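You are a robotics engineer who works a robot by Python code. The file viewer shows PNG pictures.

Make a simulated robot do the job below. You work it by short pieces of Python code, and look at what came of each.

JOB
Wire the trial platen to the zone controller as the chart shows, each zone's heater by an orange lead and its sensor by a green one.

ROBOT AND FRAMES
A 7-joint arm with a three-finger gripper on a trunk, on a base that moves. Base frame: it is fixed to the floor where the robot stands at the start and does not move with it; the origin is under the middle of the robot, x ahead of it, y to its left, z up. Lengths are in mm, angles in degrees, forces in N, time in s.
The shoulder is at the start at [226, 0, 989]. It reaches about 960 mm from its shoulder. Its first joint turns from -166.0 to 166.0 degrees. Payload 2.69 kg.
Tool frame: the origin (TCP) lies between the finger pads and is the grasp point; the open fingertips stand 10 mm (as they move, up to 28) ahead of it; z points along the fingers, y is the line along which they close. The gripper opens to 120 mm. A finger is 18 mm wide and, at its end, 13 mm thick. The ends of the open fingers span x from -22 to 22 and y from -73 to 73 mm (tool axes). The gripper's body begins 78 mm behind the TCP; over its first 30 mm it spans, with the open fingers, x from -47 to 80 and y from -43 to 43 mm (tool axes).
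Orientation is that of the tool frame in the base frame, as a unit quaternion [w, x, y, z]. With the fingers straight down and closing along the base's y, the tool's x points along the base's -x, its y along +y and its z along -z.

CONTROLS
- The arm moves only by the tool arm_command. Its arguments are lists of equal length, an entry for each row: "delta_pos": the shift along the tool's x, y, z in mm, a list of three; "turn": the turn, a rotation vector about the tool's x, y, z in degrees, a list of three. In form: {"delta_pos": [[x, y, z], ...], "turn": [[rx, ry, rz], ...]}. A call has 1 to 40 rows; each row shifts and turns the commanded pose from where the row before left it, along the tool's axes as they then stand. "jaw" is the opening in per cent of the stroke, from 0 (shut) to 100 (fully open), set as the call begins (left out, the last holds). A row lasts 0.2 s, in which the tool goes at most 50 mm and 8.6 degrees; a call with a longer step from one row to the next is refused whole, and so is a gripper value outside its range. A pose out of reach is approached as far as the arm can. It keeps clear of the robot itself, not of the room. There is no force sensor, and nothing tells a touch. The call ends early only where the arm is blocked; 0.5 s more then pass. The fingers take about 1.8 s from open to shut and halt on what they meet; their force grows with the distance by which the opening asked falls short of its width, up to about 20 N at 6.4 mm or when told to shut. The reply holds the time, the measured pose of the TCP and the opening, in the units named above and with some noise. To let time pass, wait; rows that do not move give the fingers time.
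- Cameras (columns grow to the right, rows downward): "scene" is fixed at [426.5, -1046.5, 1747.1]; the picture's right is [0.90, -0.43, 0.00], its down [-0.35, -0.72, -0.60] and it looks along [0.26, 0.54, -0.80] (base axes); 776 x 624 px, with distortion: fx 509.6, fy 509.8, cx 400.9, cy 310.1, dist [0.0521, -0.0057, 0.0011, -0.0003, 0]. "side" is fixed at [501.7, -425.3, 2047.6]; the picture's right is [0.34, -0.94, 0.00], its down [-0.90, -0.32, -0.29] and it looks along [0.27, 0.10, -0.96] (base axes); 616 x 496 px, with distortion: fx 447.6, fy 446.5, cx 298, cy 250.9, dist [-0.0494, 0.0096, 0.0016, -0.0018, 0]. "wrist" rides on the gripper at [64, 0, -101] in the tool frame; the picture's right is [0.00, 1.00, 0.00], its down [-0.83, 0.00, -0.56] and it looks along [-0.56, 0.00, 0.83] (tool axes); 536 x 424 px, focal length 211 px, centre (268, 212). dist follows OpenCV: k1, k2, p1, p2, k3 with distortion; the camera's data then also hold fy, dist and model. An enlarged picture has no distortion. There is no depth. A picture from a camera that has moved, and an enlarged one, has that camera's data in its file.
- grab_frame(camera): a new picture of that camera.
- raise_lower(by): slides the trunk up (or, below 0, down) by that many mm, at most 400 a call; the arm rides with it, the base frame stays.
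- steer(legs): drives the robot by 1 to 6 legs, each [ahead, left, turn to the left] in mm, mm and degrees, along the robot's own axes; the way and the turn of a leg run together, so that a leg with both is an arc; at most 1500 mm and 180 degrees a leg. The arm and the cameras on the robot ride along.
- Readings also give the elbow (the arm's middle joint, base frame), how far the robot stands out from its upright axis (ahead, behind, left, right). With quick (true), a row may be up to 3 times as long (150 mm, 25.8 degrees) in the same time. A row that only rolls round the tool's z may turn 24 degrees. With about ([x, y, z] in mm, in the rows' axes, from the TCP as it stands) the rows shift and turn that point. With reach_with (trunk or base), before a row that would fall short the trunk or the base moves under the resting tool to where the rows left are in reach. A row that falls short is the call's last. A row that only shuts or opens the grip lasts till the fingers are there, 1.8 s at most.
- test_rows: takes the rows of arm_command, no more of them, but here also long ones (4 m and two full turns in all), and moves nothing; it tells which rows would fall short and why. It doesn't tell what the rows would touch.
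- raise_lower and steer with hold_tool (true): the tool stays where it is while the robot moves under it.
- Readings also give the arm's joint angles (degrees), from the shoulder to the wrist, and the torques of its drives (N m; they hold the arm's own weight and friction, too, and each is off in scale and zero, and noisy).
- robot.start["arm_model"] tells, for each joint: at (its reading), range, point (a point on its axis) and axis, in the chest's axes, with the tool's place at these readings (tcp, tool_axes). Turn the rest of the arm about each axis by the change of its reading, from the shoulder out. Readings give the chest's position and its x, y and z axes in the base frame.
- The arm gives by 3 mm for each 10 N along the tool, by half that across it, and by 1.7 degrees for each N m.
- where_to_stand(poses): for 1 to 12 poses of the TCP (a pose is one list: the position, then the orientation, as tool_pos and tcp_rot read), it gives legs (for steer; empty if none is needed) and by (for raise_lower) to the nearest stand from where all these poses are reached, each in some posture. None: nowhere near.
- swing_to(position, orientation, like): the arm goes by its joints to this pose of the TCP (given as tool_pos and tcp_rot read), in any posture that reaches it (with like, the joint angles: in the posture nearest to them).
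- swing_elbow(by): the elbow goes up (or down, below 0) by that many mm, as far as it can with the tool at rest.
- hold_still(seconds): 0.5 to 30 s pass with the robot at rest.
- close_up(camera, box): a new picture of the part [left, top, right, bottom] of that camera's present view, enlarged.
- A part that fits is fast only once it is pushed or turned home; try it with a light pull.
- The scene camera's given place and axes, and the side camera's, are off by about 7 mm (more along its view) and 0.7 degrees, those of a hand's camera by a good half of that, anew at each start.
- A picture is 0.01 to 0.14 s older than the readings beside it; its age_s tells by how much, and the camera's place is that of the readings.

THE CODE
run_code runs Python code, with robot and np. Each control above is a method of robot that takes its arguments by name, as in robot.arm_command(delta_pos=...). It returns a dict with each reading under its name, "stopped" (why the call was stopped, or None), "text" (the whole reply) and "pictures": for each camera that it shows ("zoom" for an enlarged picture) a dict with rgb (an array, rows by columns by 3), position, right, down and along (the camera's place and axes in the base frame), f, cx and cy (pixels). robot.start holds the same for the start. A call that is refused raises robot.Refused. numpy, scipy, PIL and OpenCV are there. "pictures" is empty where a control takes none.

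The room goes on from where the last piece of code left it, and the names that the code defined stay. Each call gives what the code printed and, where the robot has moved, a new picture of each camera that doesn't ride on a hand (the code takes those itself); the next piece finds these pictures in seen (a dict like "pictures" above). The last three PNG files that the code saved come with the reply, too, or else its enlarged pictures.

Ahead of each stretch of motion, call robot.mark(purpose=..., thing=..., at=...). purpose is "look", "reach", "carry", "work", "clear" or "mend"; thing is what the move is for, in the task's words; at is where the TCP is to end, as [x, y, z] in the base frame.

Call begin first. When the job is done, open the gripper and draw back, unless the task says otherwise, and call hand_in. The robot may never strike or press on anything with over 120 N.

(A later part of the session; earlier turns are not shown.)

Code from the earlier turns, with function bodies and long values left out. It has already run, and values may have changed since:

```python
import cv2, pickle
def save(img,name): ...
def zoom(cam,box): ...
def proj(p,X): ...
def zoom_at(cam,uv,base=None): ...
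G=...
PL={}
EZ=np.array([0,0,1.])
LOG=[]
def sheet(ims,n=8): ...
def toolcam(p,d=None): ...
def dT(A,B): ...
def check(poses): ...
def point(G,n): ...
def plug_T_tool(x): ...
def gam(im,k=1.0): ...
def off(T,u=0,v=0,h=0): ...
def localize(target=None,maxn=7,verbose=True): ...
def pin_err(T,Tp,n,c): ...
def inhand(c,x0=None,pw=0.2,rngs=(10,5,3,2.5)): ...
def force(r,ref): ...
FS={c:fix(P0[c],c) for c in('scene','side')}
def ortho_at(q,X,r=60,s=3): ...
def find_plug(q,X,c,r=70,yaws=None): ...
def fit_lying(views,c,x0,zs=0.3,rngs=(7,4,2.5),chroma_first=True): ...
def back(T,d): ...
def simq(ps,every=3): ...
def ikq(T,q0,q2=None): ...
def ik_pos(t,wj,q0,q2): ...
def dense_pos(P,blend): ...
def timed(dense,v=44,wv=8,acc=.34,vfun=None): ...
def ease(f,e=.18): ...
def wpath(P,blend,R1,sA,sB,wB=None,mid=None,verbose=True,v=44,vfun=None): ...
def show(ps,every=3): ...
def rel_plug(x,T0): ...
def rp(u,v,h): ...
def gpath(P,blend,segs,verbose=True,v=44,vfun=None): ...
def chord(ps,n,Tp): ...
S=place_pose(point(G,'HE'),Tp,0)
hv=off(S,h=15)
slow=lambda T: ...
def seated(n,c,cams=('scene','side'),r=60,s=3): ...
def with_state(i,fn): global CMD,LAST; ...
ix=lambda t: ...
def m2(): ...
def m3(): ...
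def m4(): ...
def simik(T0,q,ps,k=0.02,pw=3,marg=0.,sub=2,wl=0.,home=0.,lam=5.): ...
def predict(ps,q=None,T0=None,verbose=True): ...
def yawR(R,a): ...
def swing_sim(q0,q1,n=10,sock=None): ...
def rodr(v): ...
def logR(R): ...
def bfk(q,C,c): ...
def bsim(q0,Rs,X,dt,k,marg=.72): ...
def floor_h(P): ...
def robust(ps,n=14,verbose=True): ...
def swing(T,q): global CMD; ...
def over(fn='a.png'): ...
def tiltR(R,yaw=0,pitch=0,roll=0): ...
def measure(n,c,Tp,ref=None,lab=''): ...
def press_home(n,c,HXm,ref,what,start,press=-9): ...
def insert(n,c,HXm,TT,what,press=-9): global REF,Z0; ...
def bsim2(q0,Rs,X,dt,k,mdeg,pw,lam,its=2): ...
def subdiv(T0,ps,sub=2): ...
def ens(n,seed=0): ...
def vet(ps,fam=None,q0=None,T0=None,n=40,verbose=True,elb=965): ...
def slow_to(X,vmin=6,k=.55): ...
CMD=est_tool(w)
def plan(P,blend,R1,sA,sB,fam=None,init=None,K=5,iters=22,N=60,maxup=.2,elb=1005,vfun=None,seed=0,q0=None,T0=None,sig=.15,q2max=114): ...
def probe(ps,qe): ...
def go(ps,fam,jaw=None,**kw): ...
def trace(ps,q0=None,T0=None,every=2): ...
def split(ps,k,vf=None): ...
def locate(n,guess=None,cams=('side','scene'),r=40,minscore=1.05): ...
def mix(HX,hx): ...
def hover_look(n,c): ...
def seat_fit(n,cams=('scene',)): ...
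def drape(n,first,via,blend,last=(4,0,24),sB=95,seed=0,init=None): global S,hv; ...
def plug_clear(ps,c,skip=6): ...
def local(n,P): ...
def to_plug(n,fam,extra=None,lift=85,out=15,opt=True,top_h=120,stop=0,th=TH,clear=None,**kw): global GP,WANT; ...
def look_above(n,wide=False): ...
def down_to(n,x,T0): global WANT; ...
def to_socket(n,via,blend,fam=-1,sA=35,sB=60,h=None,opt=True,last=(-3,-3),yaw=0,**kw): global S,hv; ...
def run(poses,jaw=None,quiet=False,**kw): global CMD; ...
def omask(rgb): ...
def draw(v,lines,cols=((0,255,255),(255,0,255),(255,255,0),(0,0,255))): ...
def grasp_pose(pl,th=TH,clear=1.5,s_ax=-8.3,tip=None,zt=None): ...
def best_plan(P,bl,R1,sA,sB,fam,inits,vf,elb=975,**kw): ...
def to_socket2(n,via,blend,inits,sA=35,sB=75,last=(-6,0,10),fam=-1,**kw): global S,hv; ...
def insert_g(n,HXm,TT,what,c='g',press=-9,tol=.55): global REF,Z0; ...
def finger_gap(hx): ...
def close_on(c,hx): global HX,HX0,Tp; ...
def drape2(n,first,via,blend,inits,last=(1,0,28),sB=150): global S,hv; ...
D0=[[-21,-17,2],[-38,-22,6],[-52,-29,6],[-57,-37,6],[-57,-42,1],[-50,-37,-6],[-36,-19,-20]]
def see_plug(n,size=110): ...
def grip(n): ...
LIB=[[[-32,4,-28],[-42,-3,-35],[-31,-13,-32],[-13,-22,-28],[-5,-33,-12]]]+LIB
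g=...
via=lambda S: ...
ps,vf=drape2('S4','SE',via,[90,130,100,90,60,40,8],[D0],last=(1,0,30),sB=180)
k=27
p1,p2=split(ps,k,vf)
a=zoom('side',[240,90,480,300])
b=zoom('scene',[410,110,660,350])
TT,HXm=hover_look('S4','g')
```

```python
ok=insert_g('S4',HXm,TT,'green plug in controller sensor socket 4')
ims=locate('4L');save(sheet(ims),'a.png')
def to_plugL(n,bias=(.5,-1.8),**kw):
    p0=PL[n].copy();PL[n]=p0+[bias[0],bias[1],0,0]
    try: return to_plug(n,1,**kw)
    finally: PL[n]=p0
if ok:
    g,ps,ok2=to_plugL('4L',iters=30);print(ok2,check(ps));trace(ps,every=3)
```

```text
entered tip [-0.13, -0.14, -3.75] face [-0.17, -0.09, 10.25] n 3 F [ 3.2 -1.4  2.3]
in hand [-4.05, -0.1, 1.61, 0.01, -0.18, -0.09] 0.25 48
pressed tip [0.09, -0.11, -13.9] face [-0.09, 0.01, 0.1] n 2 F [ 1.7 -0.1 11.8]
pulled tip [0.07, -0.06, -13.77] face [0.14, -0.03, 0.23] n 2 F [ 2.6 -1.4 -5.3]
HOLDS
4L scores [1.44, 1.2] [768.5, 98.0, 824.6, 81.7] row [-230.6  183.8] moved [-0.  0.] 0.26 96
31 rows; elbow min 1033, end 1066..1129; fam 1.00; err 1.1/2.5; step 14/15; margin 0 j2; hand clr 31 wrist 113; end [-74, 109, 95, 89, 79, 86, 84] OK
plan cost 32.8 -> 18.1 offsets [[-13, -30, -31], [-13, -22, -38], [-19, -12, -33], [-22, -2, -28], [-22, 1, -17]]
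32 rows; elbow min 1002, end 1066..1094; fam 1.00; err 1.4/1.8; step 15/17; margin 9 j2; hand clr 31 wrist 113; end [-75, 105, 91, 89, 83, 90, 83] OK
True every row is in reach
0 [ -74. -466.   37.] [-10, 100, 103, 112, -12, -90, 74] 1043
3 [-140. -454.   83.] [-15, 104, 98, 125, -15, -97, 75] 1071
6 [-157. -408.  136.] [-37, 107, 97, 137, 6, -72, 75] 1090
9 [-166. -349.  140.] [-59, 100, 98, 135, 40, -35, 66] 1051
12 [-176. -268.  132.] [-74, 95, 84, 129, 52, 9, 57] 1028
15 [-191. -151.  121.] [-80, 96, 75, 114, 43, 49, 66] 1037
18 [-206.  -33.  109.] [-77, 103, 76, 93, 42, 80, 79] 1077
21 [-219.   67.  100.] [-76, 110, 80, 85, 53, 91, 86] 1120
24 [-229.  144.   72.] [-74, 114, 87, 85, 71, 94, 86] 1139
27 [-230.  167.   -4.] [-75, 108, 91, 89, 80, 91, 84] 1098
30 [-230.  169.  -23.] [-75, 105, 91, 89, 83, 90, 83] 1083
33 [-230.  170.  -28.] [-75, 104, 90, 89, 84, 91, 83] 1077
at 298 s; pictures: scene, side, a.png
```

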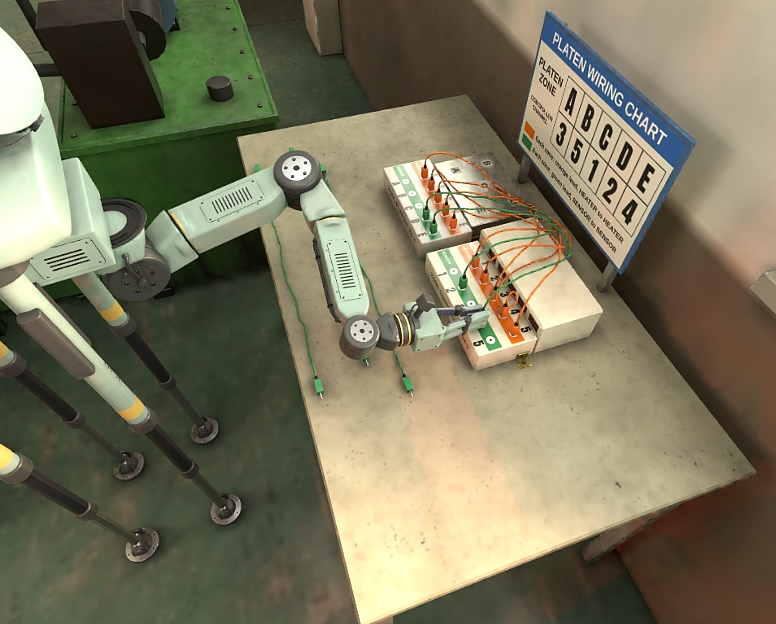

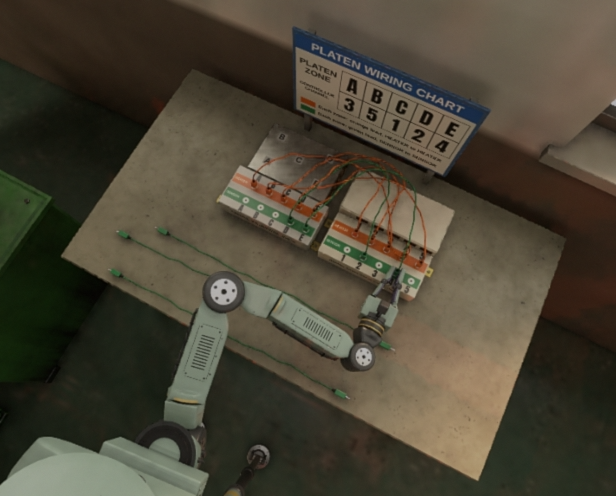

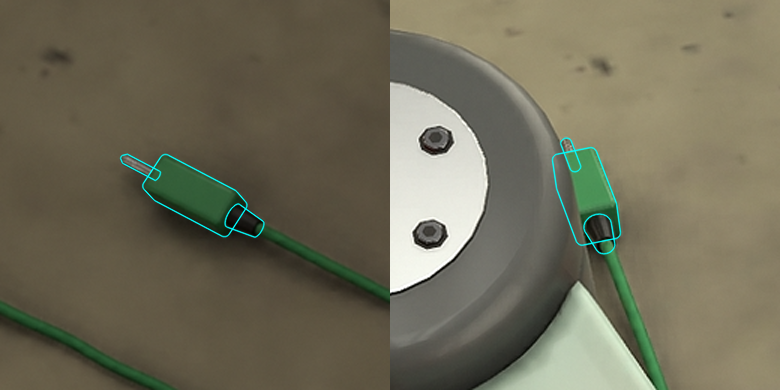

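```python
robot.mark(purpose='reach',thing='green lead for zone C, left plug',at=g[1].tolist())
go(ps,1,jaw=24)
grip('4L')
_=seat_fit('S4')
ps,ok=to_socket2('SC',lambda S:[CMD[1]+[0,-30,160],rp(-165,15,230),off(S,-45,-3,80)[1]],[80,80,45],[LIB[0],LIB[1],LIB[4]],sA=35,sB=70,last=(-4,0,12),iters=32)
print(ok,len(ps));trace(ps,every=3)
```

```text
t 305.0 pos [766.6, 83.8, 851.0] w 24.0 q [-74, 108, 94, 89, 80, 88, 84] elbow [406, 107, 1094] chest z 987.5 stop None
   meas-cmd [-0.7 -0.3  0.8] rot(tool) [-0.07, 0.2, 0.21]
4L seen [767.2, 96.2, 825.7, 82.1] vs fixed [-1.4, -1.7, 1.1, 0.5] 0.36 [255, 261] tool-cmd [-0.4  0.4  0.7]
rel [0.15, 1.4, 0.15, -0.01, -0.13, -0.55] vs wanted [ 0.5  1.4 -0.5 -0.  -0.1 -0.5]
t 305.8 pos [765.8, 84.8, 850.4] w 13.8 q [-74, 108, 94, 89, 80, 88, 84] elbow [406, 107, 1094] chest z 987.4 stop None
   meas-cmd [-1.5  0.7  0.2] rot(tool) [-0.23, 0.21, 0.22]
in hand [-0.91, -0.1, 1.04, 0.0, -0.12, 0.04] 0.19 49
HX [-0.47, -0.1, 0.27, 0.0, -0.12, 0.04] finger gap 1.66
S4 gap -0.22 yaw 0.3 0.3 92
plan cost 42.7 -> 21.8 offsets [[-23, -4, -27], [-24, -15, -37], [-14, -21, -36], [5, -27, -20], [17, -40, -12]]
32 rows; elbow min 1002, end 1002..1094; fam -1.00; err 1.7/2.1; step 15/16; margin 4 j2; hand clr 36 wrist 123; end [-69, 103, 102, 127, 1, -49, 75] OK
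plan cost 68.4 -> 22.0 offsets [[-20, -1, -24], [-29, -14, -35], [-19, -17, -32], [-1, -27, -17], [18, -41, -11]]
33 rows; elbow min 999, end 999..1089; fam -1.00; err 1.4/1.6; step 16/17; margin 5 j2; hand clr 36 wrist 123; end [-69, 102, 101, 127, 0, -49, 76] OK
plan cost 32.6 -> 21.8 offsets [[-22, -5, -30], [-26, -16, -36], [-15, -22, -34], [7, -29, -20], [14, -39, -11]]
32 rows; elbow min 1003, end 1003..1094; fam -1.00; err 1.5/2.1; step 15/16; margin 4 j2; hand clr 36 wrist 123; end [-69, 103, 102, 127, 1, -49, 74] OK
chose 1
plug clearance 24 at [-84. -97.  68.] | hand 35 [ 22.  33. -20.] [-230.  169.  -24.]
True 35
0 [-230.  167.  -13.] [-74, 108, 92, 89, 80, 89, 84] 1097
3 [-227.  152.   67.] [-75, 107, 81, 79, 69, 97, 95] 1098
6 [-223.  138.  106.] [-73, 102, 75, 67, 54, 103, 104] 1070
9 [-213.  115.  145.] [-75, 96, 69, 64, 40, 99, 103] 1035
12 [-189.   63.  191.] [-82, 92, 66, 83, 36, 74, 84] 1014
15 [-169.   20.  205.] [-92, 93, 70, 108, 46, 38, 66] 1015
18 [-153.  -16.  193.] [-95, 96, 83, 123, 61, -3, 63] 1026
21 [-138.  -52.  159.] [-88, 106, 96, 131, 38, -33, 70] 1085
24 [-129.  -75.  136.] [-83, 115, 94, 135, 6, -42, 69] 1135
27 [-90. -98.  76.] [-71, 108, 99, 130, -3, -49, 72] 1094
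30 [-76. -97.  54.] [-69, 103, 101, 128, 0, -49, 75] 1065
33 [-74. -97.  48.] [-69, 102, 101, 127, 0, -49, 76] 1055
at 306 s; pictures: scene, side, a.png
```

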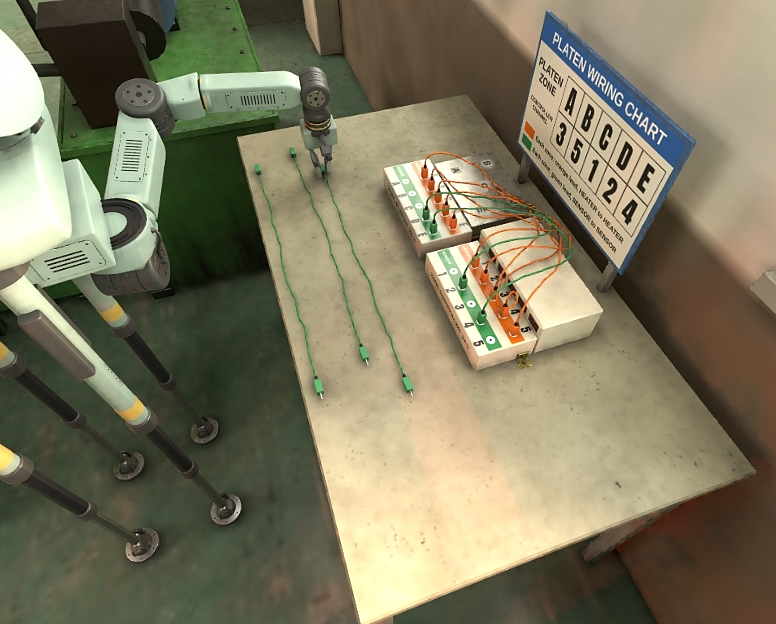

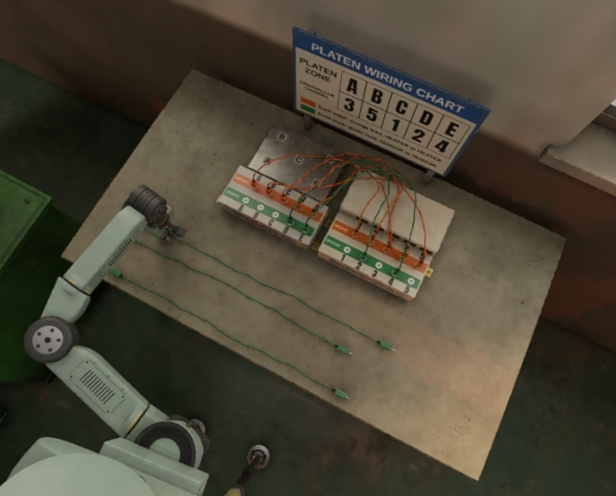

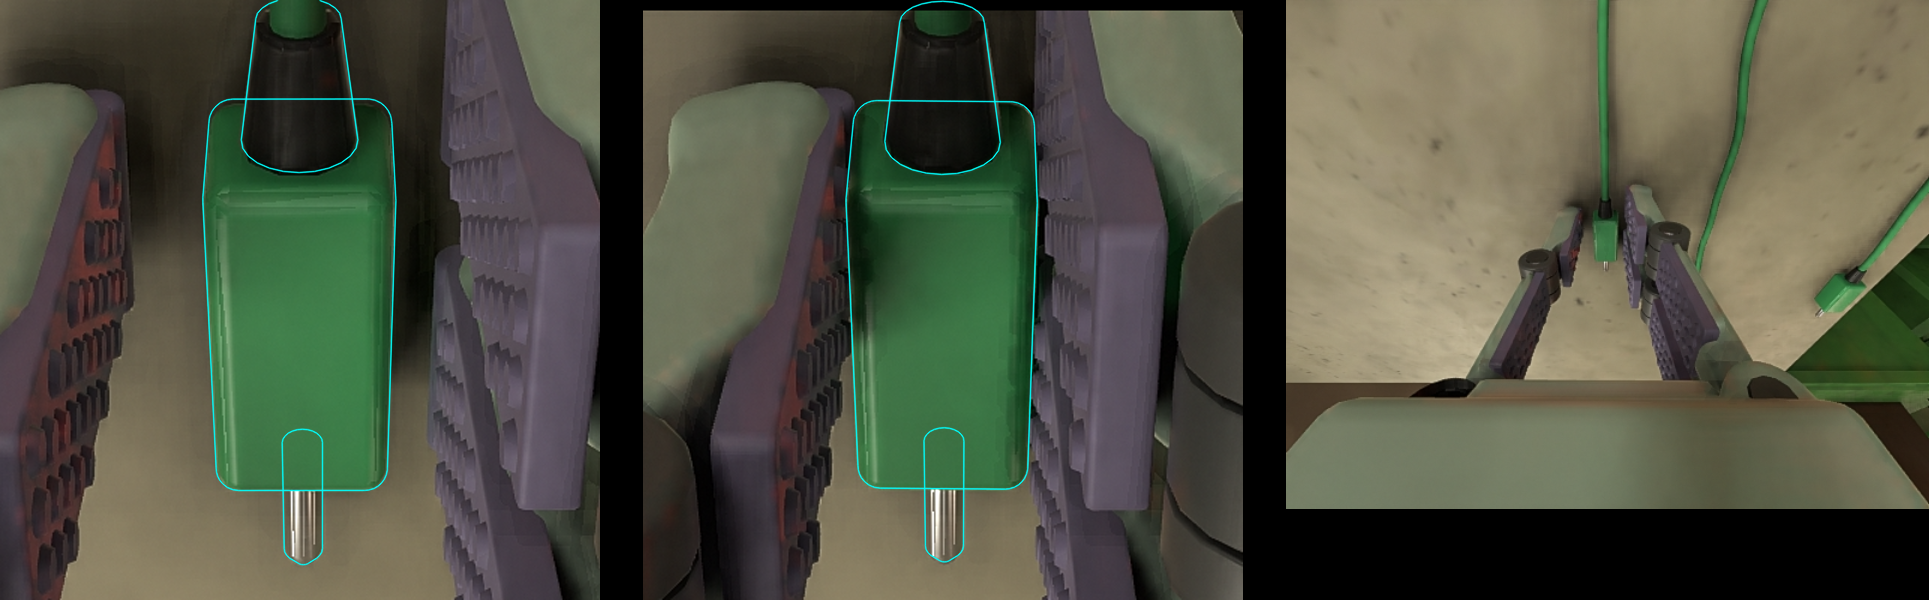

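```python
robot.mark(purpose='carry',thing='green lead to platen zone C sensor socket',at=S[1].tolist())
r=go(ps,-1)
TT,HXm=hover_look('SC','g')
```

```text
t 312.9 pos [884.5, -200.1, 923.7] w 13.8 q [-69, 100, 101, 127, 0, -48, 77] elbow [436, 108, 1050] chest z 989.0 stop None
   meas-cmd [-1.1  1.3 -2.4] rot(tool) [-0.13, 0.09, 0.01]
sockets [('SC', 61), ('SB', 39), ('SA', 89)] max res 0.4 shift [-0.26, 0.59, -1.43, 0.04, 0.01, -0.06]
in hand [-1.21, -0.1, 1.64, 0.01, -0.08, -0.07] 0.13 49
HXm [-0.45, -0.1, 0.28, 0.0, -0.12, -0.01] tip [0.67, 1.92, 3.01] tool-cmd [-0.5  2.5 -4.1]
at 313 s; pictures: scene, side, a.png
```

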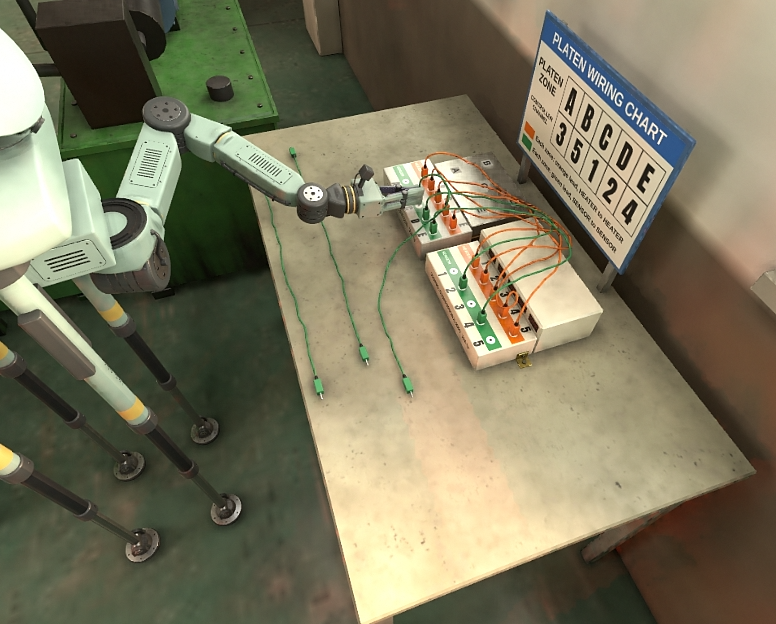

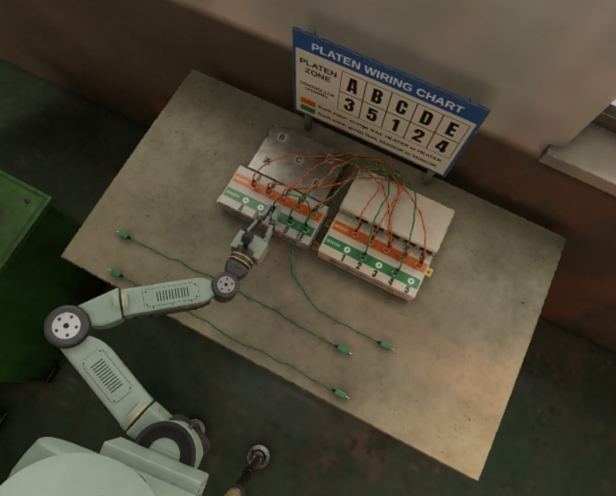

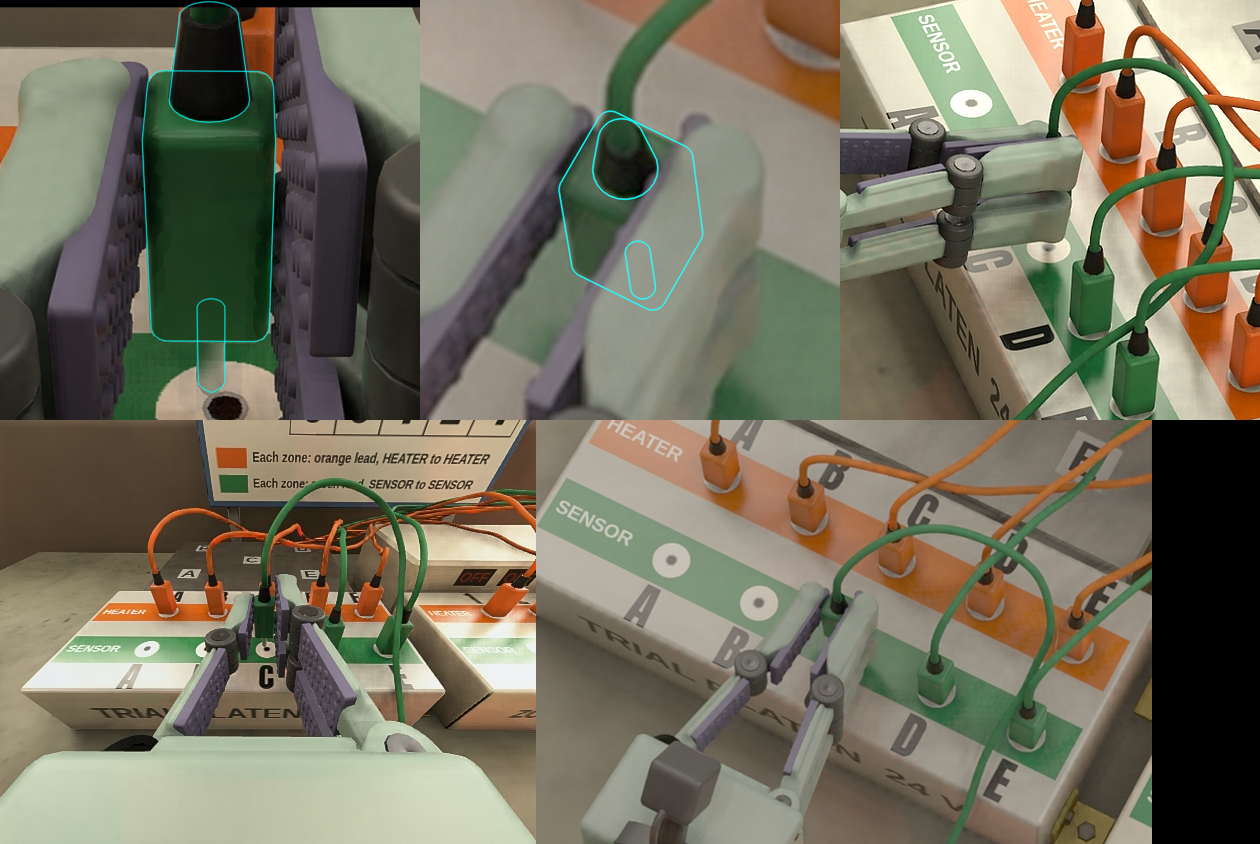

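```python
ok=insert_g('SC',HXm,TT,'green plug in sensor socket C')
ims=locate('4R');X=point(G,'SE')+40*EZ
save(sheet(ims+[zoom_at('scene',proj(FS['scene'],X)[0])['rgb'][100:490,190:580],gam(zoom_at('side',proj(FS['side'],X)[0])['rgb'])[50:440,110:500]]),'a.png')
if ok:
    g,ps,ok2=to_plug('4R',-1,opt=True,iters=24,out=0);print(ok2,check(ps));trace(ps,every=3)
```

```text
over tip [-0.18, -0.34, 1.63] face [-0.18, -0.34, 15.63] n 3 F [ 1.4 -0.  -0.5]
entered tip [0.13, -0.06, -4.35] face [0.1, -0.07, 9.65] n 3 F [1.4 0.9 2.8]
in hand [-0.99, -0.1, 1.39, 0.01, -0.09, -0.15] 0.41 50
pressed tip [0.2, 0.13, -13.83] face [-0.01, 0.1, 0.16] n 2 F [ 5.6  2.  14.8]
pulled tip [-0.14, 0.11, -13.97] face [-0.12, 0.12, 0.03] n 2 F [ 7.   0.7 -2.3]
HOLDS
4R scores [1.38, 1.25] [671.3, -608.4, 824.7, 262.4] row [-230.7 -529.2] moved [-0.2 -1.4] 0.22 150
26 rows; elbow min 1031, end 1031..1039; fam -1.00; err 1.1/1.2; step 16/16; margin 5 j2; hand clr 31 wrist 109; end [-7, 97, 82, 94, -98, -89, 9] OK
plan cost 17.4 -> 14.5 offsets [[-17, 11, 8], [-16, 14, 3], [-14, 11, 0], [-9, 9, -1], [-4, 5, -5]]
26 rows; elbow min 1033, end 1039..1069; fam -1.00; err 0.8/0.9; step 13/13; margin 8 j4; hand clr 31 wrist 109; end [-7, 98, 84, 94, -100, -88, 9] OK
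True every row is in reach
0 [-74. -98.  33.] [-69, 99, 102, 127, 2, -50, 77] 1035
3 [-138. -109.   79.] [-76, 105, 94, 139, -10, -55, 76] 1081
6 [-145. -139.  123.] [-69, 110, 78, 136, -45, -67, 73] 1119
9 [-158. -193.  135.] [-58, 110, 68, 127, -71, -81, 68] 1122
12 [-181. -290.  122.] [-40, 109, 68, 115, -88, -93, 55] 1119
15 [-206. -394.  107.] [-21, 109, 72, 100, -101, -100, 38] 1116
18 [-228. -491.   73.] [-9, 106, 76, 90, -107, -96, 16] 1094
21 [-231. -514.   -4.] [-7, 100, 82, 93, -102, -89, 10] 1055
24 [-231. -516.  -23.] [-7, 99, 83, 94, -100, -88, 9] 1045
27 [-231. -517.  -28.] [-7, 98, 84, 94, -100, -88, 9] 1042
at 317 s; pictures: scene, side, a.png
```

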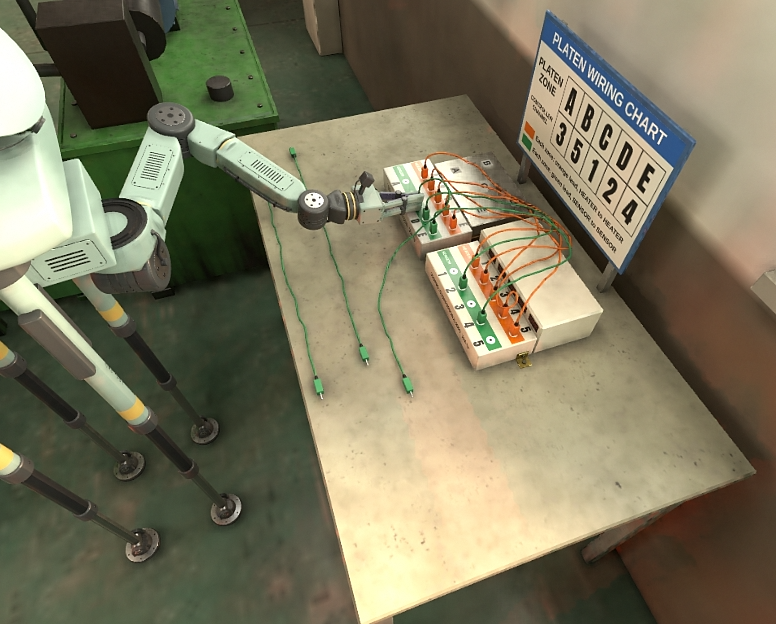

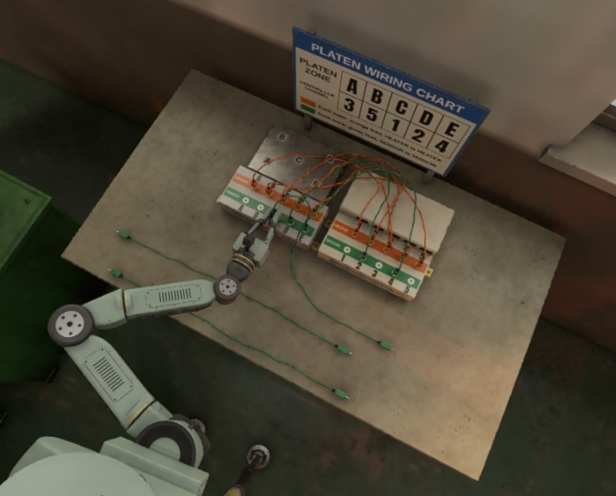

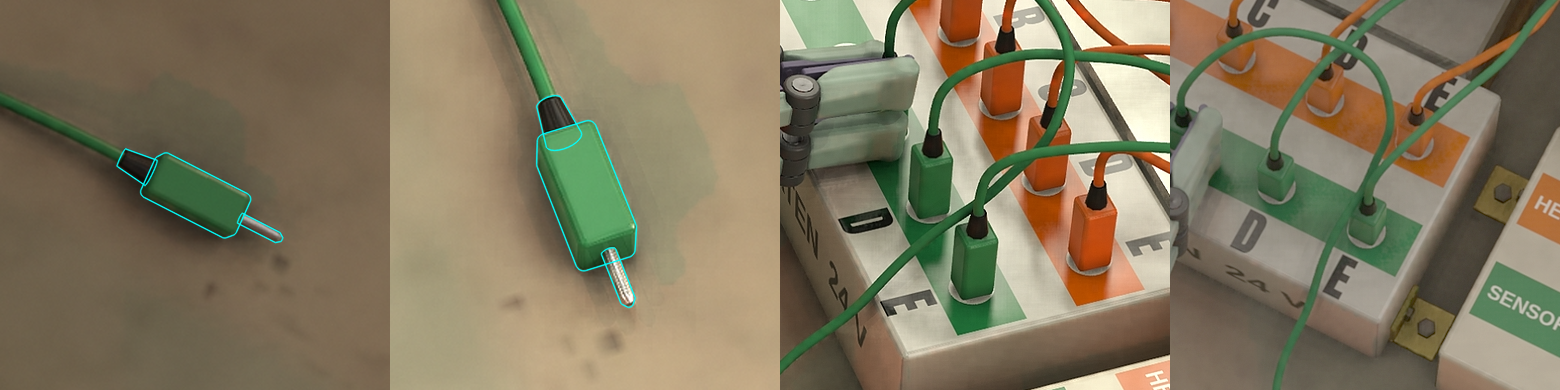

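```python
robot.mark(purpose='reach',thing='free plug of the zone C green lead',at=g[1].tolist())
go(ps,-1,jaw=24)
grip('4R')
_=seat_fit('SC')
via=lambda S:[CMD[1]+[0,5,200],rp(-150,-370,510),rp(130,-235,530),rp(170,-318,305),off(S,140,0,185)[1],off(S,8,0,125)[1]]
ps,vf=drape2('S1','SC',via,[90,130,100,90,60,40,8],[D0],last=(1,0,30),sB=180);trace(ps,every=3)
```

```text
t 322.8 pos [671.0, -594.5, 850.2] w 24.4 q [-8, 99, 85, 95, -100, -87, 9] elbow [631, -205, 1048] chest z 988.2 stop None
   meas-cmd [-1.9  1.8 -0. ] rot(tool) [-0.13, -0.04, 0.0]
4R seen [671.1, -608.4, 825.1, 262.2] vs fixed [-0.2, 0.0, 0.5, -0.1] 0.23 [210, 256] tool-cmd [-2.1  1.1 -0.4]
rel [-1.23, 2.03, -0.06, 0.15, 0.01, 0.14] vs wanted [-0.9  2.  -0.7  0.2  0.   0.1]
t 323.6 pos [671.3, -595.5, 851.0] w 14.4 q [-7, 99, 85, 95, -100, -87, 9] elbow [632, -205, 1051] chest z 988.0 stop None
   meas-cmd [-1.6  0.8  0.8] rot(tool) [-0.28, 0.14, 0.01]
in hand [-2.23, -0.1, 0.55, 0.01, 0.01, -0.16] 0.08 49
HX [-1.87, -0.1, -0.08, 0.01, 0.01, -0.16] finger gap 2.97
SC gap -0.08 yaw -1.0 0.08 86
plan cost 24.1 -> 23.6 offsets [[-22, -15, 0], [-37, -20, 0], [-53, -26, 0], [-57, -33, 0], [-58, -38, 1], [-51, -37, -3], [-39, -21, -16]]
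41 rows; elbow min 959, end 959..1093; fam -1.00; err 0.6/0.7; step 9/9; margin 1 j2; hand clr 36 wrist 125; end [-35, 98, 99, 125, -8, -81, 79] OK
chose 0
True chord 530
plug clearance 26 at [ -71. -321.   72.] | hand 35 [ 22.  33. -20.] [-231. -517.  -24.]
0 [-231. -517.  -13.] [-7, 100, 83, 93, -102, -88, 10] 1054
3 [-231. -513.  105.] [-8, 108, 74, 90, -106, -94, 12] 1109
6 [-218. -489.  226.] [-15, 114, 61, 96, -97, -92, 16] 1148
9 [-190. -440.  343.] [-21, 115, 49, 96, -85, -91, 26] 1162
12 [-151. -387.  456.] [-25, 115, 42, 92, -71, -85, 36] 1164
15 [ -56. -325.  516.] [-23, 115, 46, 81, -53, -74, 48] 1162
18 [  62. -268.  524.] [-18, 112, 55, 66, -32, -57, 54] 1142
21 [ 146. -268.  441.] [-15, 104, 64, 59, -13, -40, 57] 1089
24 [ 158. -304.  340.] [-21, 101, 76, 66, -16, -28, 68] 1066
27 [ 129. -319.  271.] [-24, 108, 87, 78, -24, -40, 81] 1100
30 [  37. -321.  204.] [-30, 113, 90, 101, -29, -61, 89] 1126
33 [ -66. -321.  130.] [-36, 106, 90, 123, -20, -77, 83] 1090
36 [ -71. -321.   69.] [-35, 100, 97, 125, -11, -80, 80] 1049
39 [ -73. -321.   52.] [-35, 99, 99, 125, -8, -80, 79] 1036
at 324 s; pictures: scene, side, a.png
```

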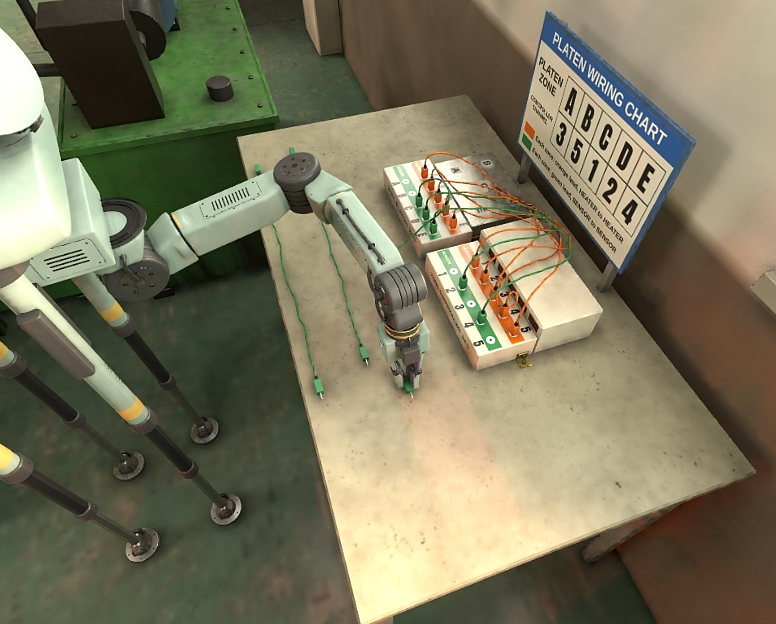

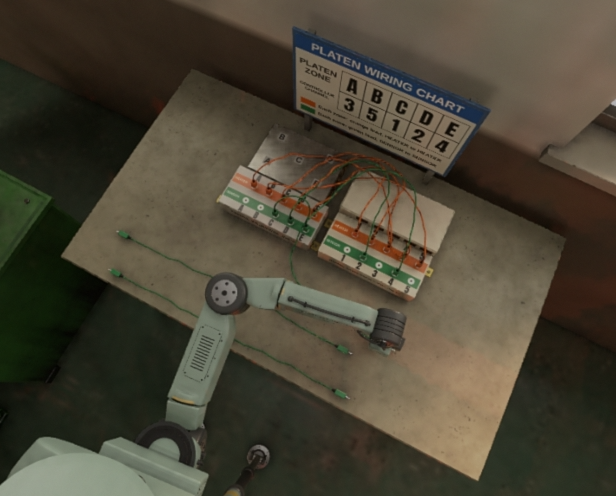

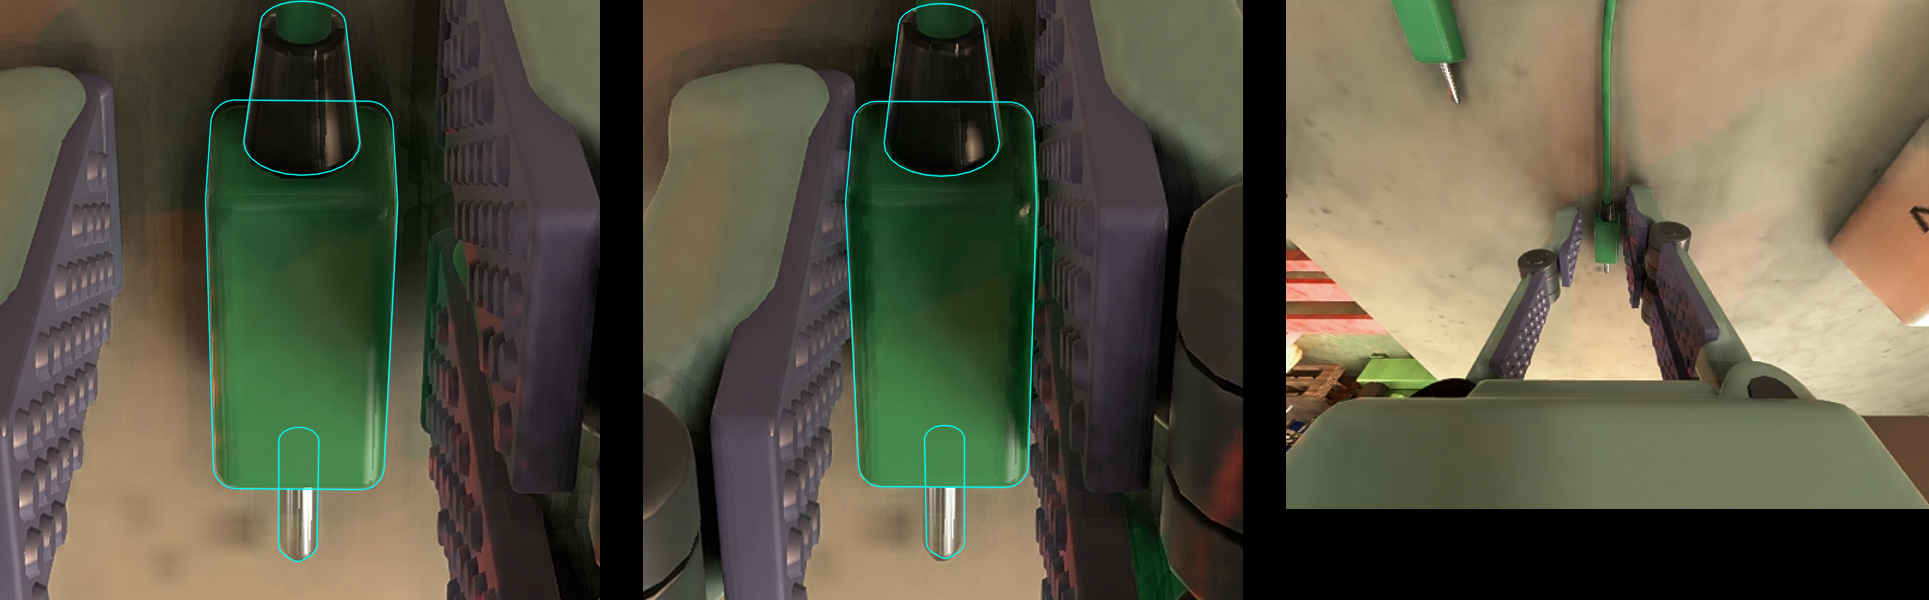

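```python
k=27;p1,p2=split(ps,k,vf)
robot.mark(purpose='carry',thing='green lead of zone C to controller sensor socket 1',at=S[1].tolist())
go(p1,-1,elb=955)
a=zoom('side',[220,80,460,290]);b=zoom('scene',[400,80,650,320])
save(sheet([gam(a['rgb']),b['rgb']]),'a.png')
```

```text
t 330.1 pos [1057.0, -449.7, 1144.0] w 13.8 q [-24, 110, 90, 79, -24, -40, 76] elbow [600, -111, 1113] chest z 988.3 stop None
   meas-cmd [ 0.8 -0.5 -4.7] rot(tool) [0.17, 0.12, 0.08]
at 330 s; pictures: scene, side, a.png
```

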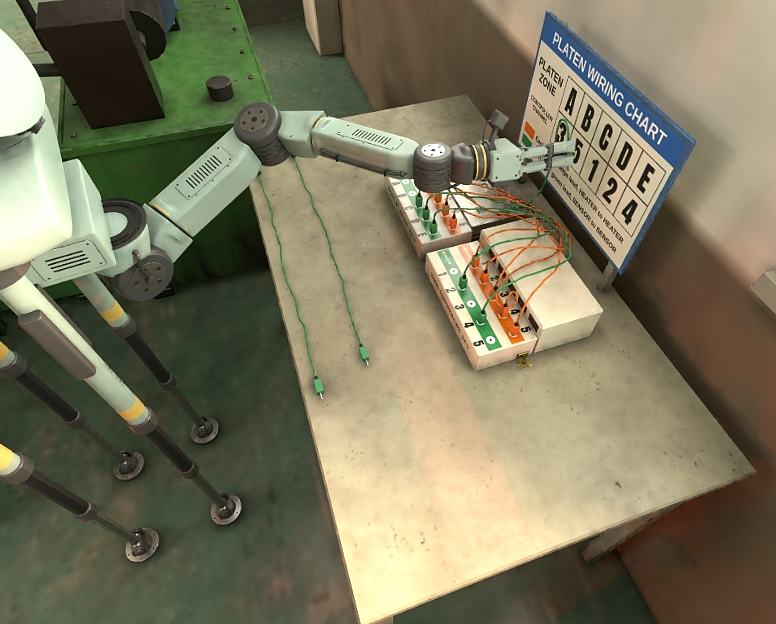

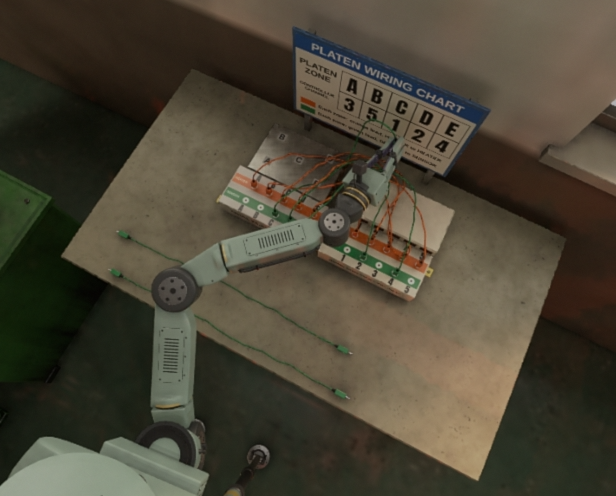

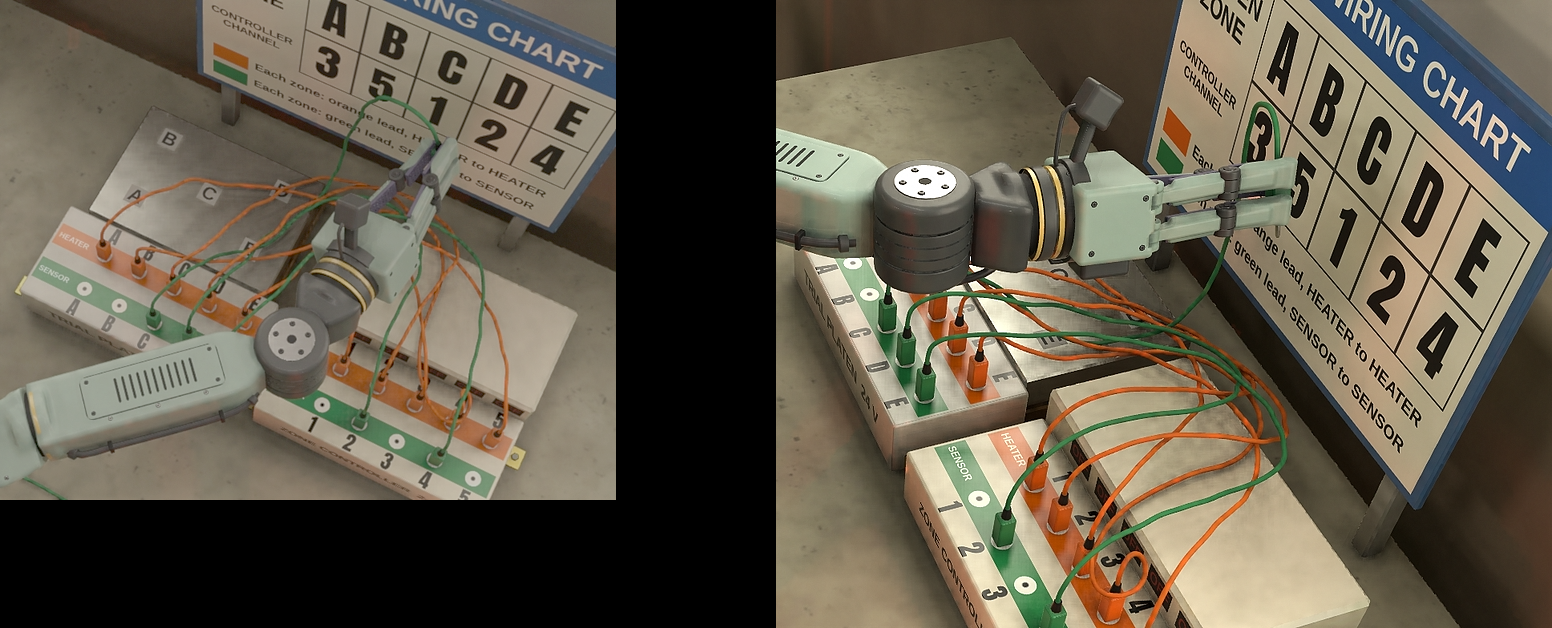

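```python
go(p2+[hv],-1,elb=955)
TT,HXm=hover_look('S1','g')
```

```text
t 333.3 pos [854.2, -423.1, 922.1] w 13.8 q [-34, 99, 100, 125, -8, -81, 78] elbow [590, -42, 1038] chest z 988.2 stop None
   meas-cmd [-1.7  1.  -5.7] rot(tool) [0.15, 0.02, 0.18]
sockets [('S1', 68), ('S3', 86)] max res 0.3 shift [-1.17, -0.09, -1.74, 0.04, 0.02, -0.03]
in hand [-2.43, -0.1, 0.96, 0.0, 0.03, -0.08] 0.3 47
HXm [-1.85, -0.1, -0.07, 0.01, 0.01, -0.12] tip [0.36, -0.06, 0.85] tool-cmd [-1.4  0.7 -6.7]
at 333 s; pictures: scene, side, a.png
```

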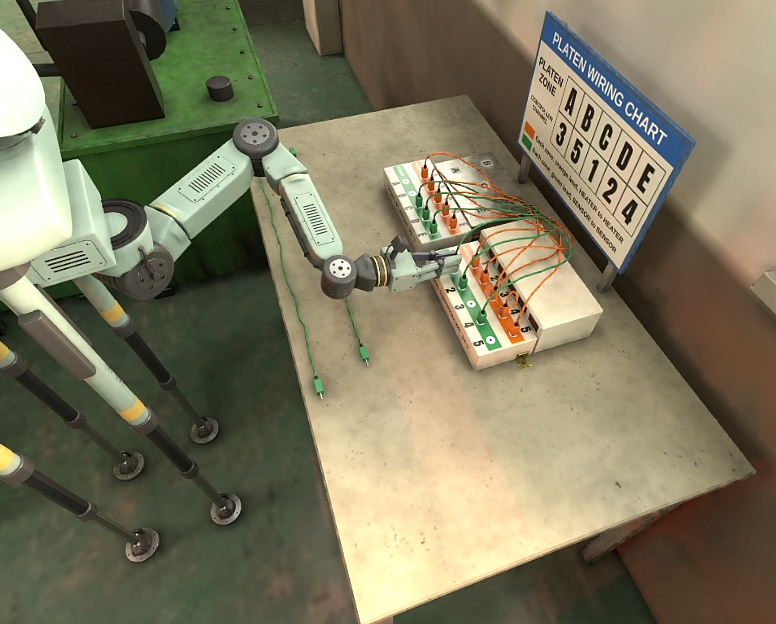

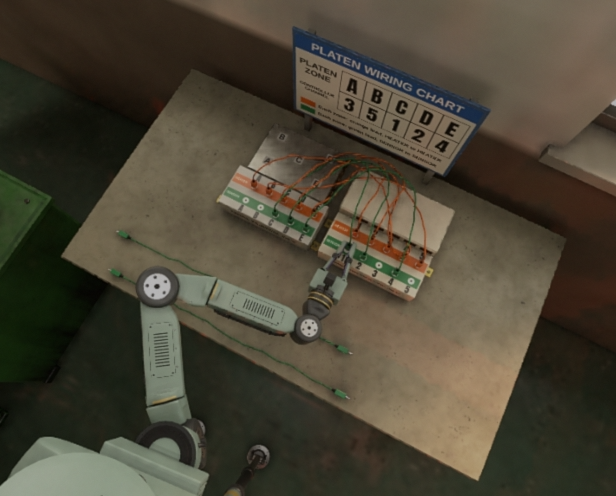

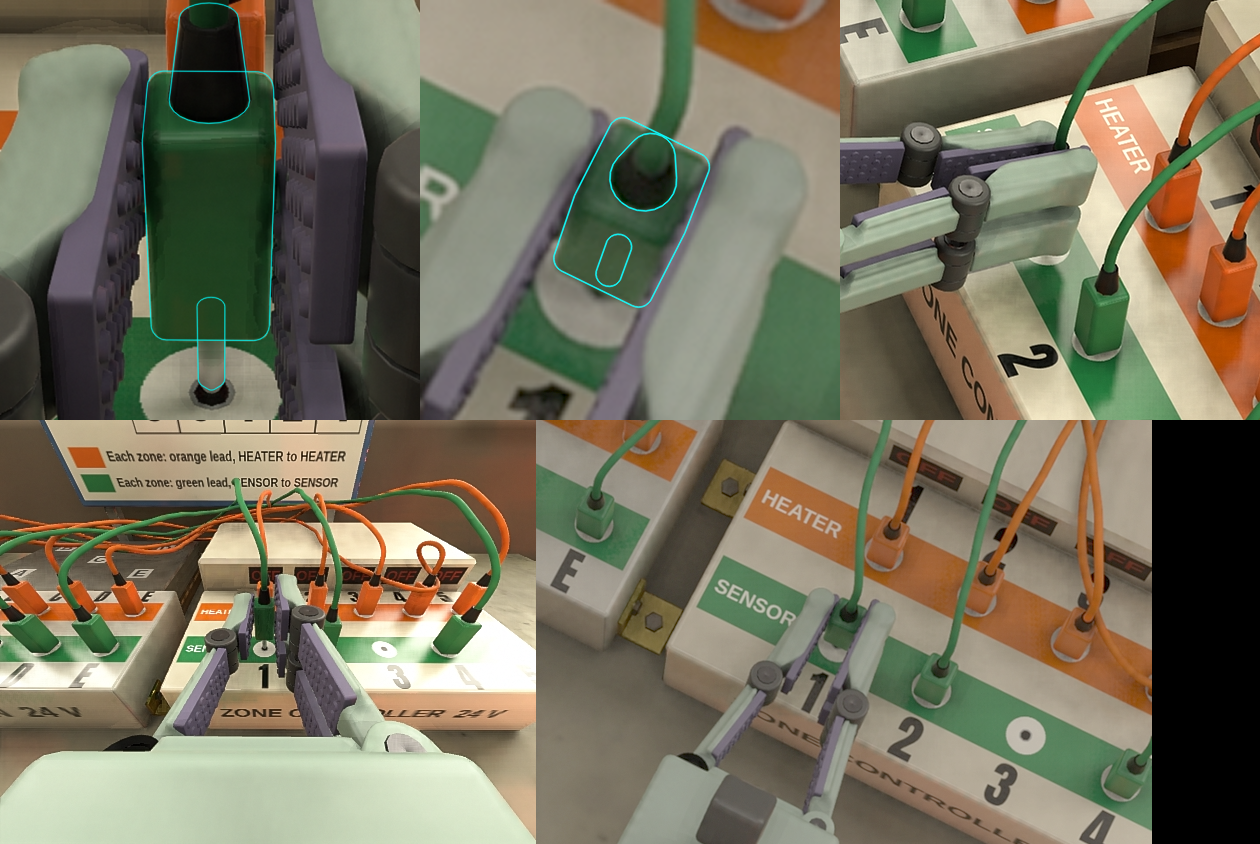

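```python
ok=insert_g('S1',HXm,TT,'green plug in controller sensor socket 1')
ims=locate('6L');save(sheet(ims),'a.png')
if ok:
    g,ps,ok2=to_plugL('6L',iters=30);print(ok2,check(ps));trace(ps,every=3)
```

```text
entered tip [0.2, -0.12, -3.08] face [0.2, -0.17, 10.92] n 2 F [ 0.8 -0.3  1.3]
in hand [-2.52, -0.1, 1.15, 0.04, 0.04, -0.57] 0.27 48
pressed tip [-0.02, 0.02, -13.49] face [-0.2, 0.0, 0.51] n 1 F [ 2.4 -0.6 10.6]
pulled tip [-0.56, 0.33, -13.09] face [-0.45, 0.33, 0.91] n 1 F [ 1.4 -2.8 -6. ]
CAME LOOSE
6L scores [1.44, 1.3] [720.2, 202.7, 824.5, 81.9] row [-292.8  281. ] moved [ 0.2 -0. ] 0.28 93
at 337 s; pictures: scene, side, a.png
```

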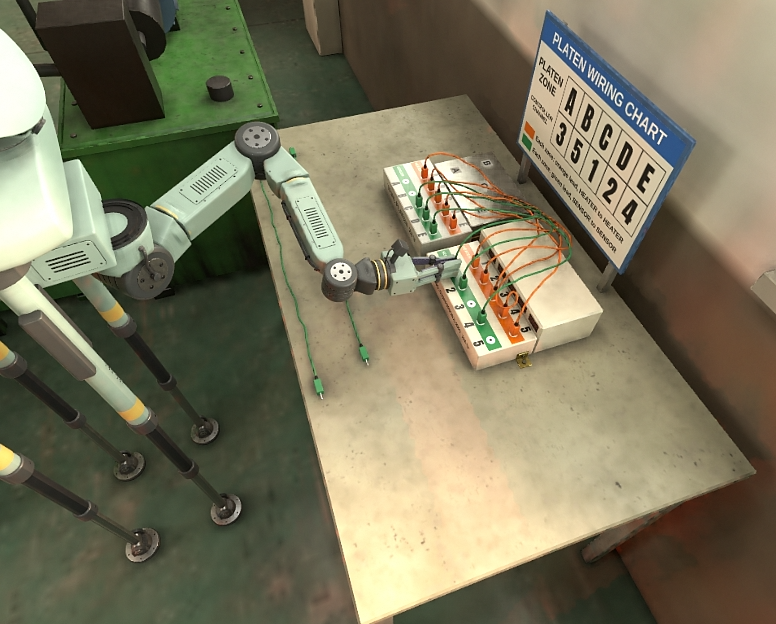

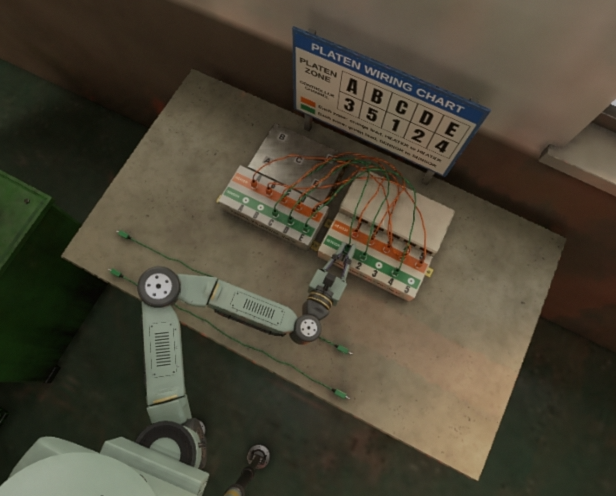

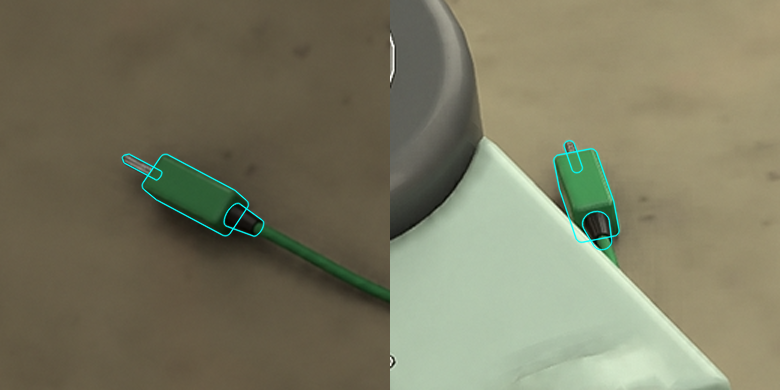

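```python
hx,Tq,im,p=inhand('g',HXm)
TT,obs,ims_,w=localize('S1')
q=toolcam(p);Tp_=plug_T_tool(HXm);im=p['rgb'].copy()
def ring(Tp_,gap,r):
    th=np.linspace(0,2*np.pi,90);return (np.stack([np.full(90,15+gap),r*np.cos(th),r*np.sin(th)],1))@Tp_[0].T+Tp_[1]
im=cv2.resize(im,None,fx=2,fy=2,interpolation=cv2.INTER_CUBIC)
for gap,c_ in((0,(0,255,255)),(1,(255,0,255))):
    uv=proj(q,ring(Tp_,gap,11))*2+.5
    for a_ in uv[::2]: cv2.circle(im,tuple(np.round(a_).astype(int)),1,c_,-1)
X=point(G,'S1')+10*EZ
save(sheet([im[420:848,300:800],gam(zoom_at('side',proj(FS['side'],X)[0])['rgb'])[100:400,150:450],zoom_at('scene',proj(FS['scene'],X)[0])['rgb'][150:450,230:530]]),'a.png')
print(CMD[1],LAST['tool_pos'],[ (l.get('tool_pos'),np.round(l['cmd'][1],1)) for l in LOG[-3:]])
```

```text
in hand [-2.54, -0.1, 1.12, 0.05, 0.04, -0.76] 0.2 48
sockets [('S3', 86)] max res 0.2 shift [-1.18, -0.03, -1.07, 0.03, 0.01, -0.03]
[ 855.5 -424.   915.4] [855.0, -422.5, 907.9] [([854.6, -424.3, 919.4], array([ 855.5, -424. ,  921. ])), ([853.8, -423.6, 907.4], array([ 855.5, -424. ,  904. ])), ([855.0, -422.5, 907.9], array([ 855.5, -424. ,  915.4]))]
at 337 s; pictures: a.png
```

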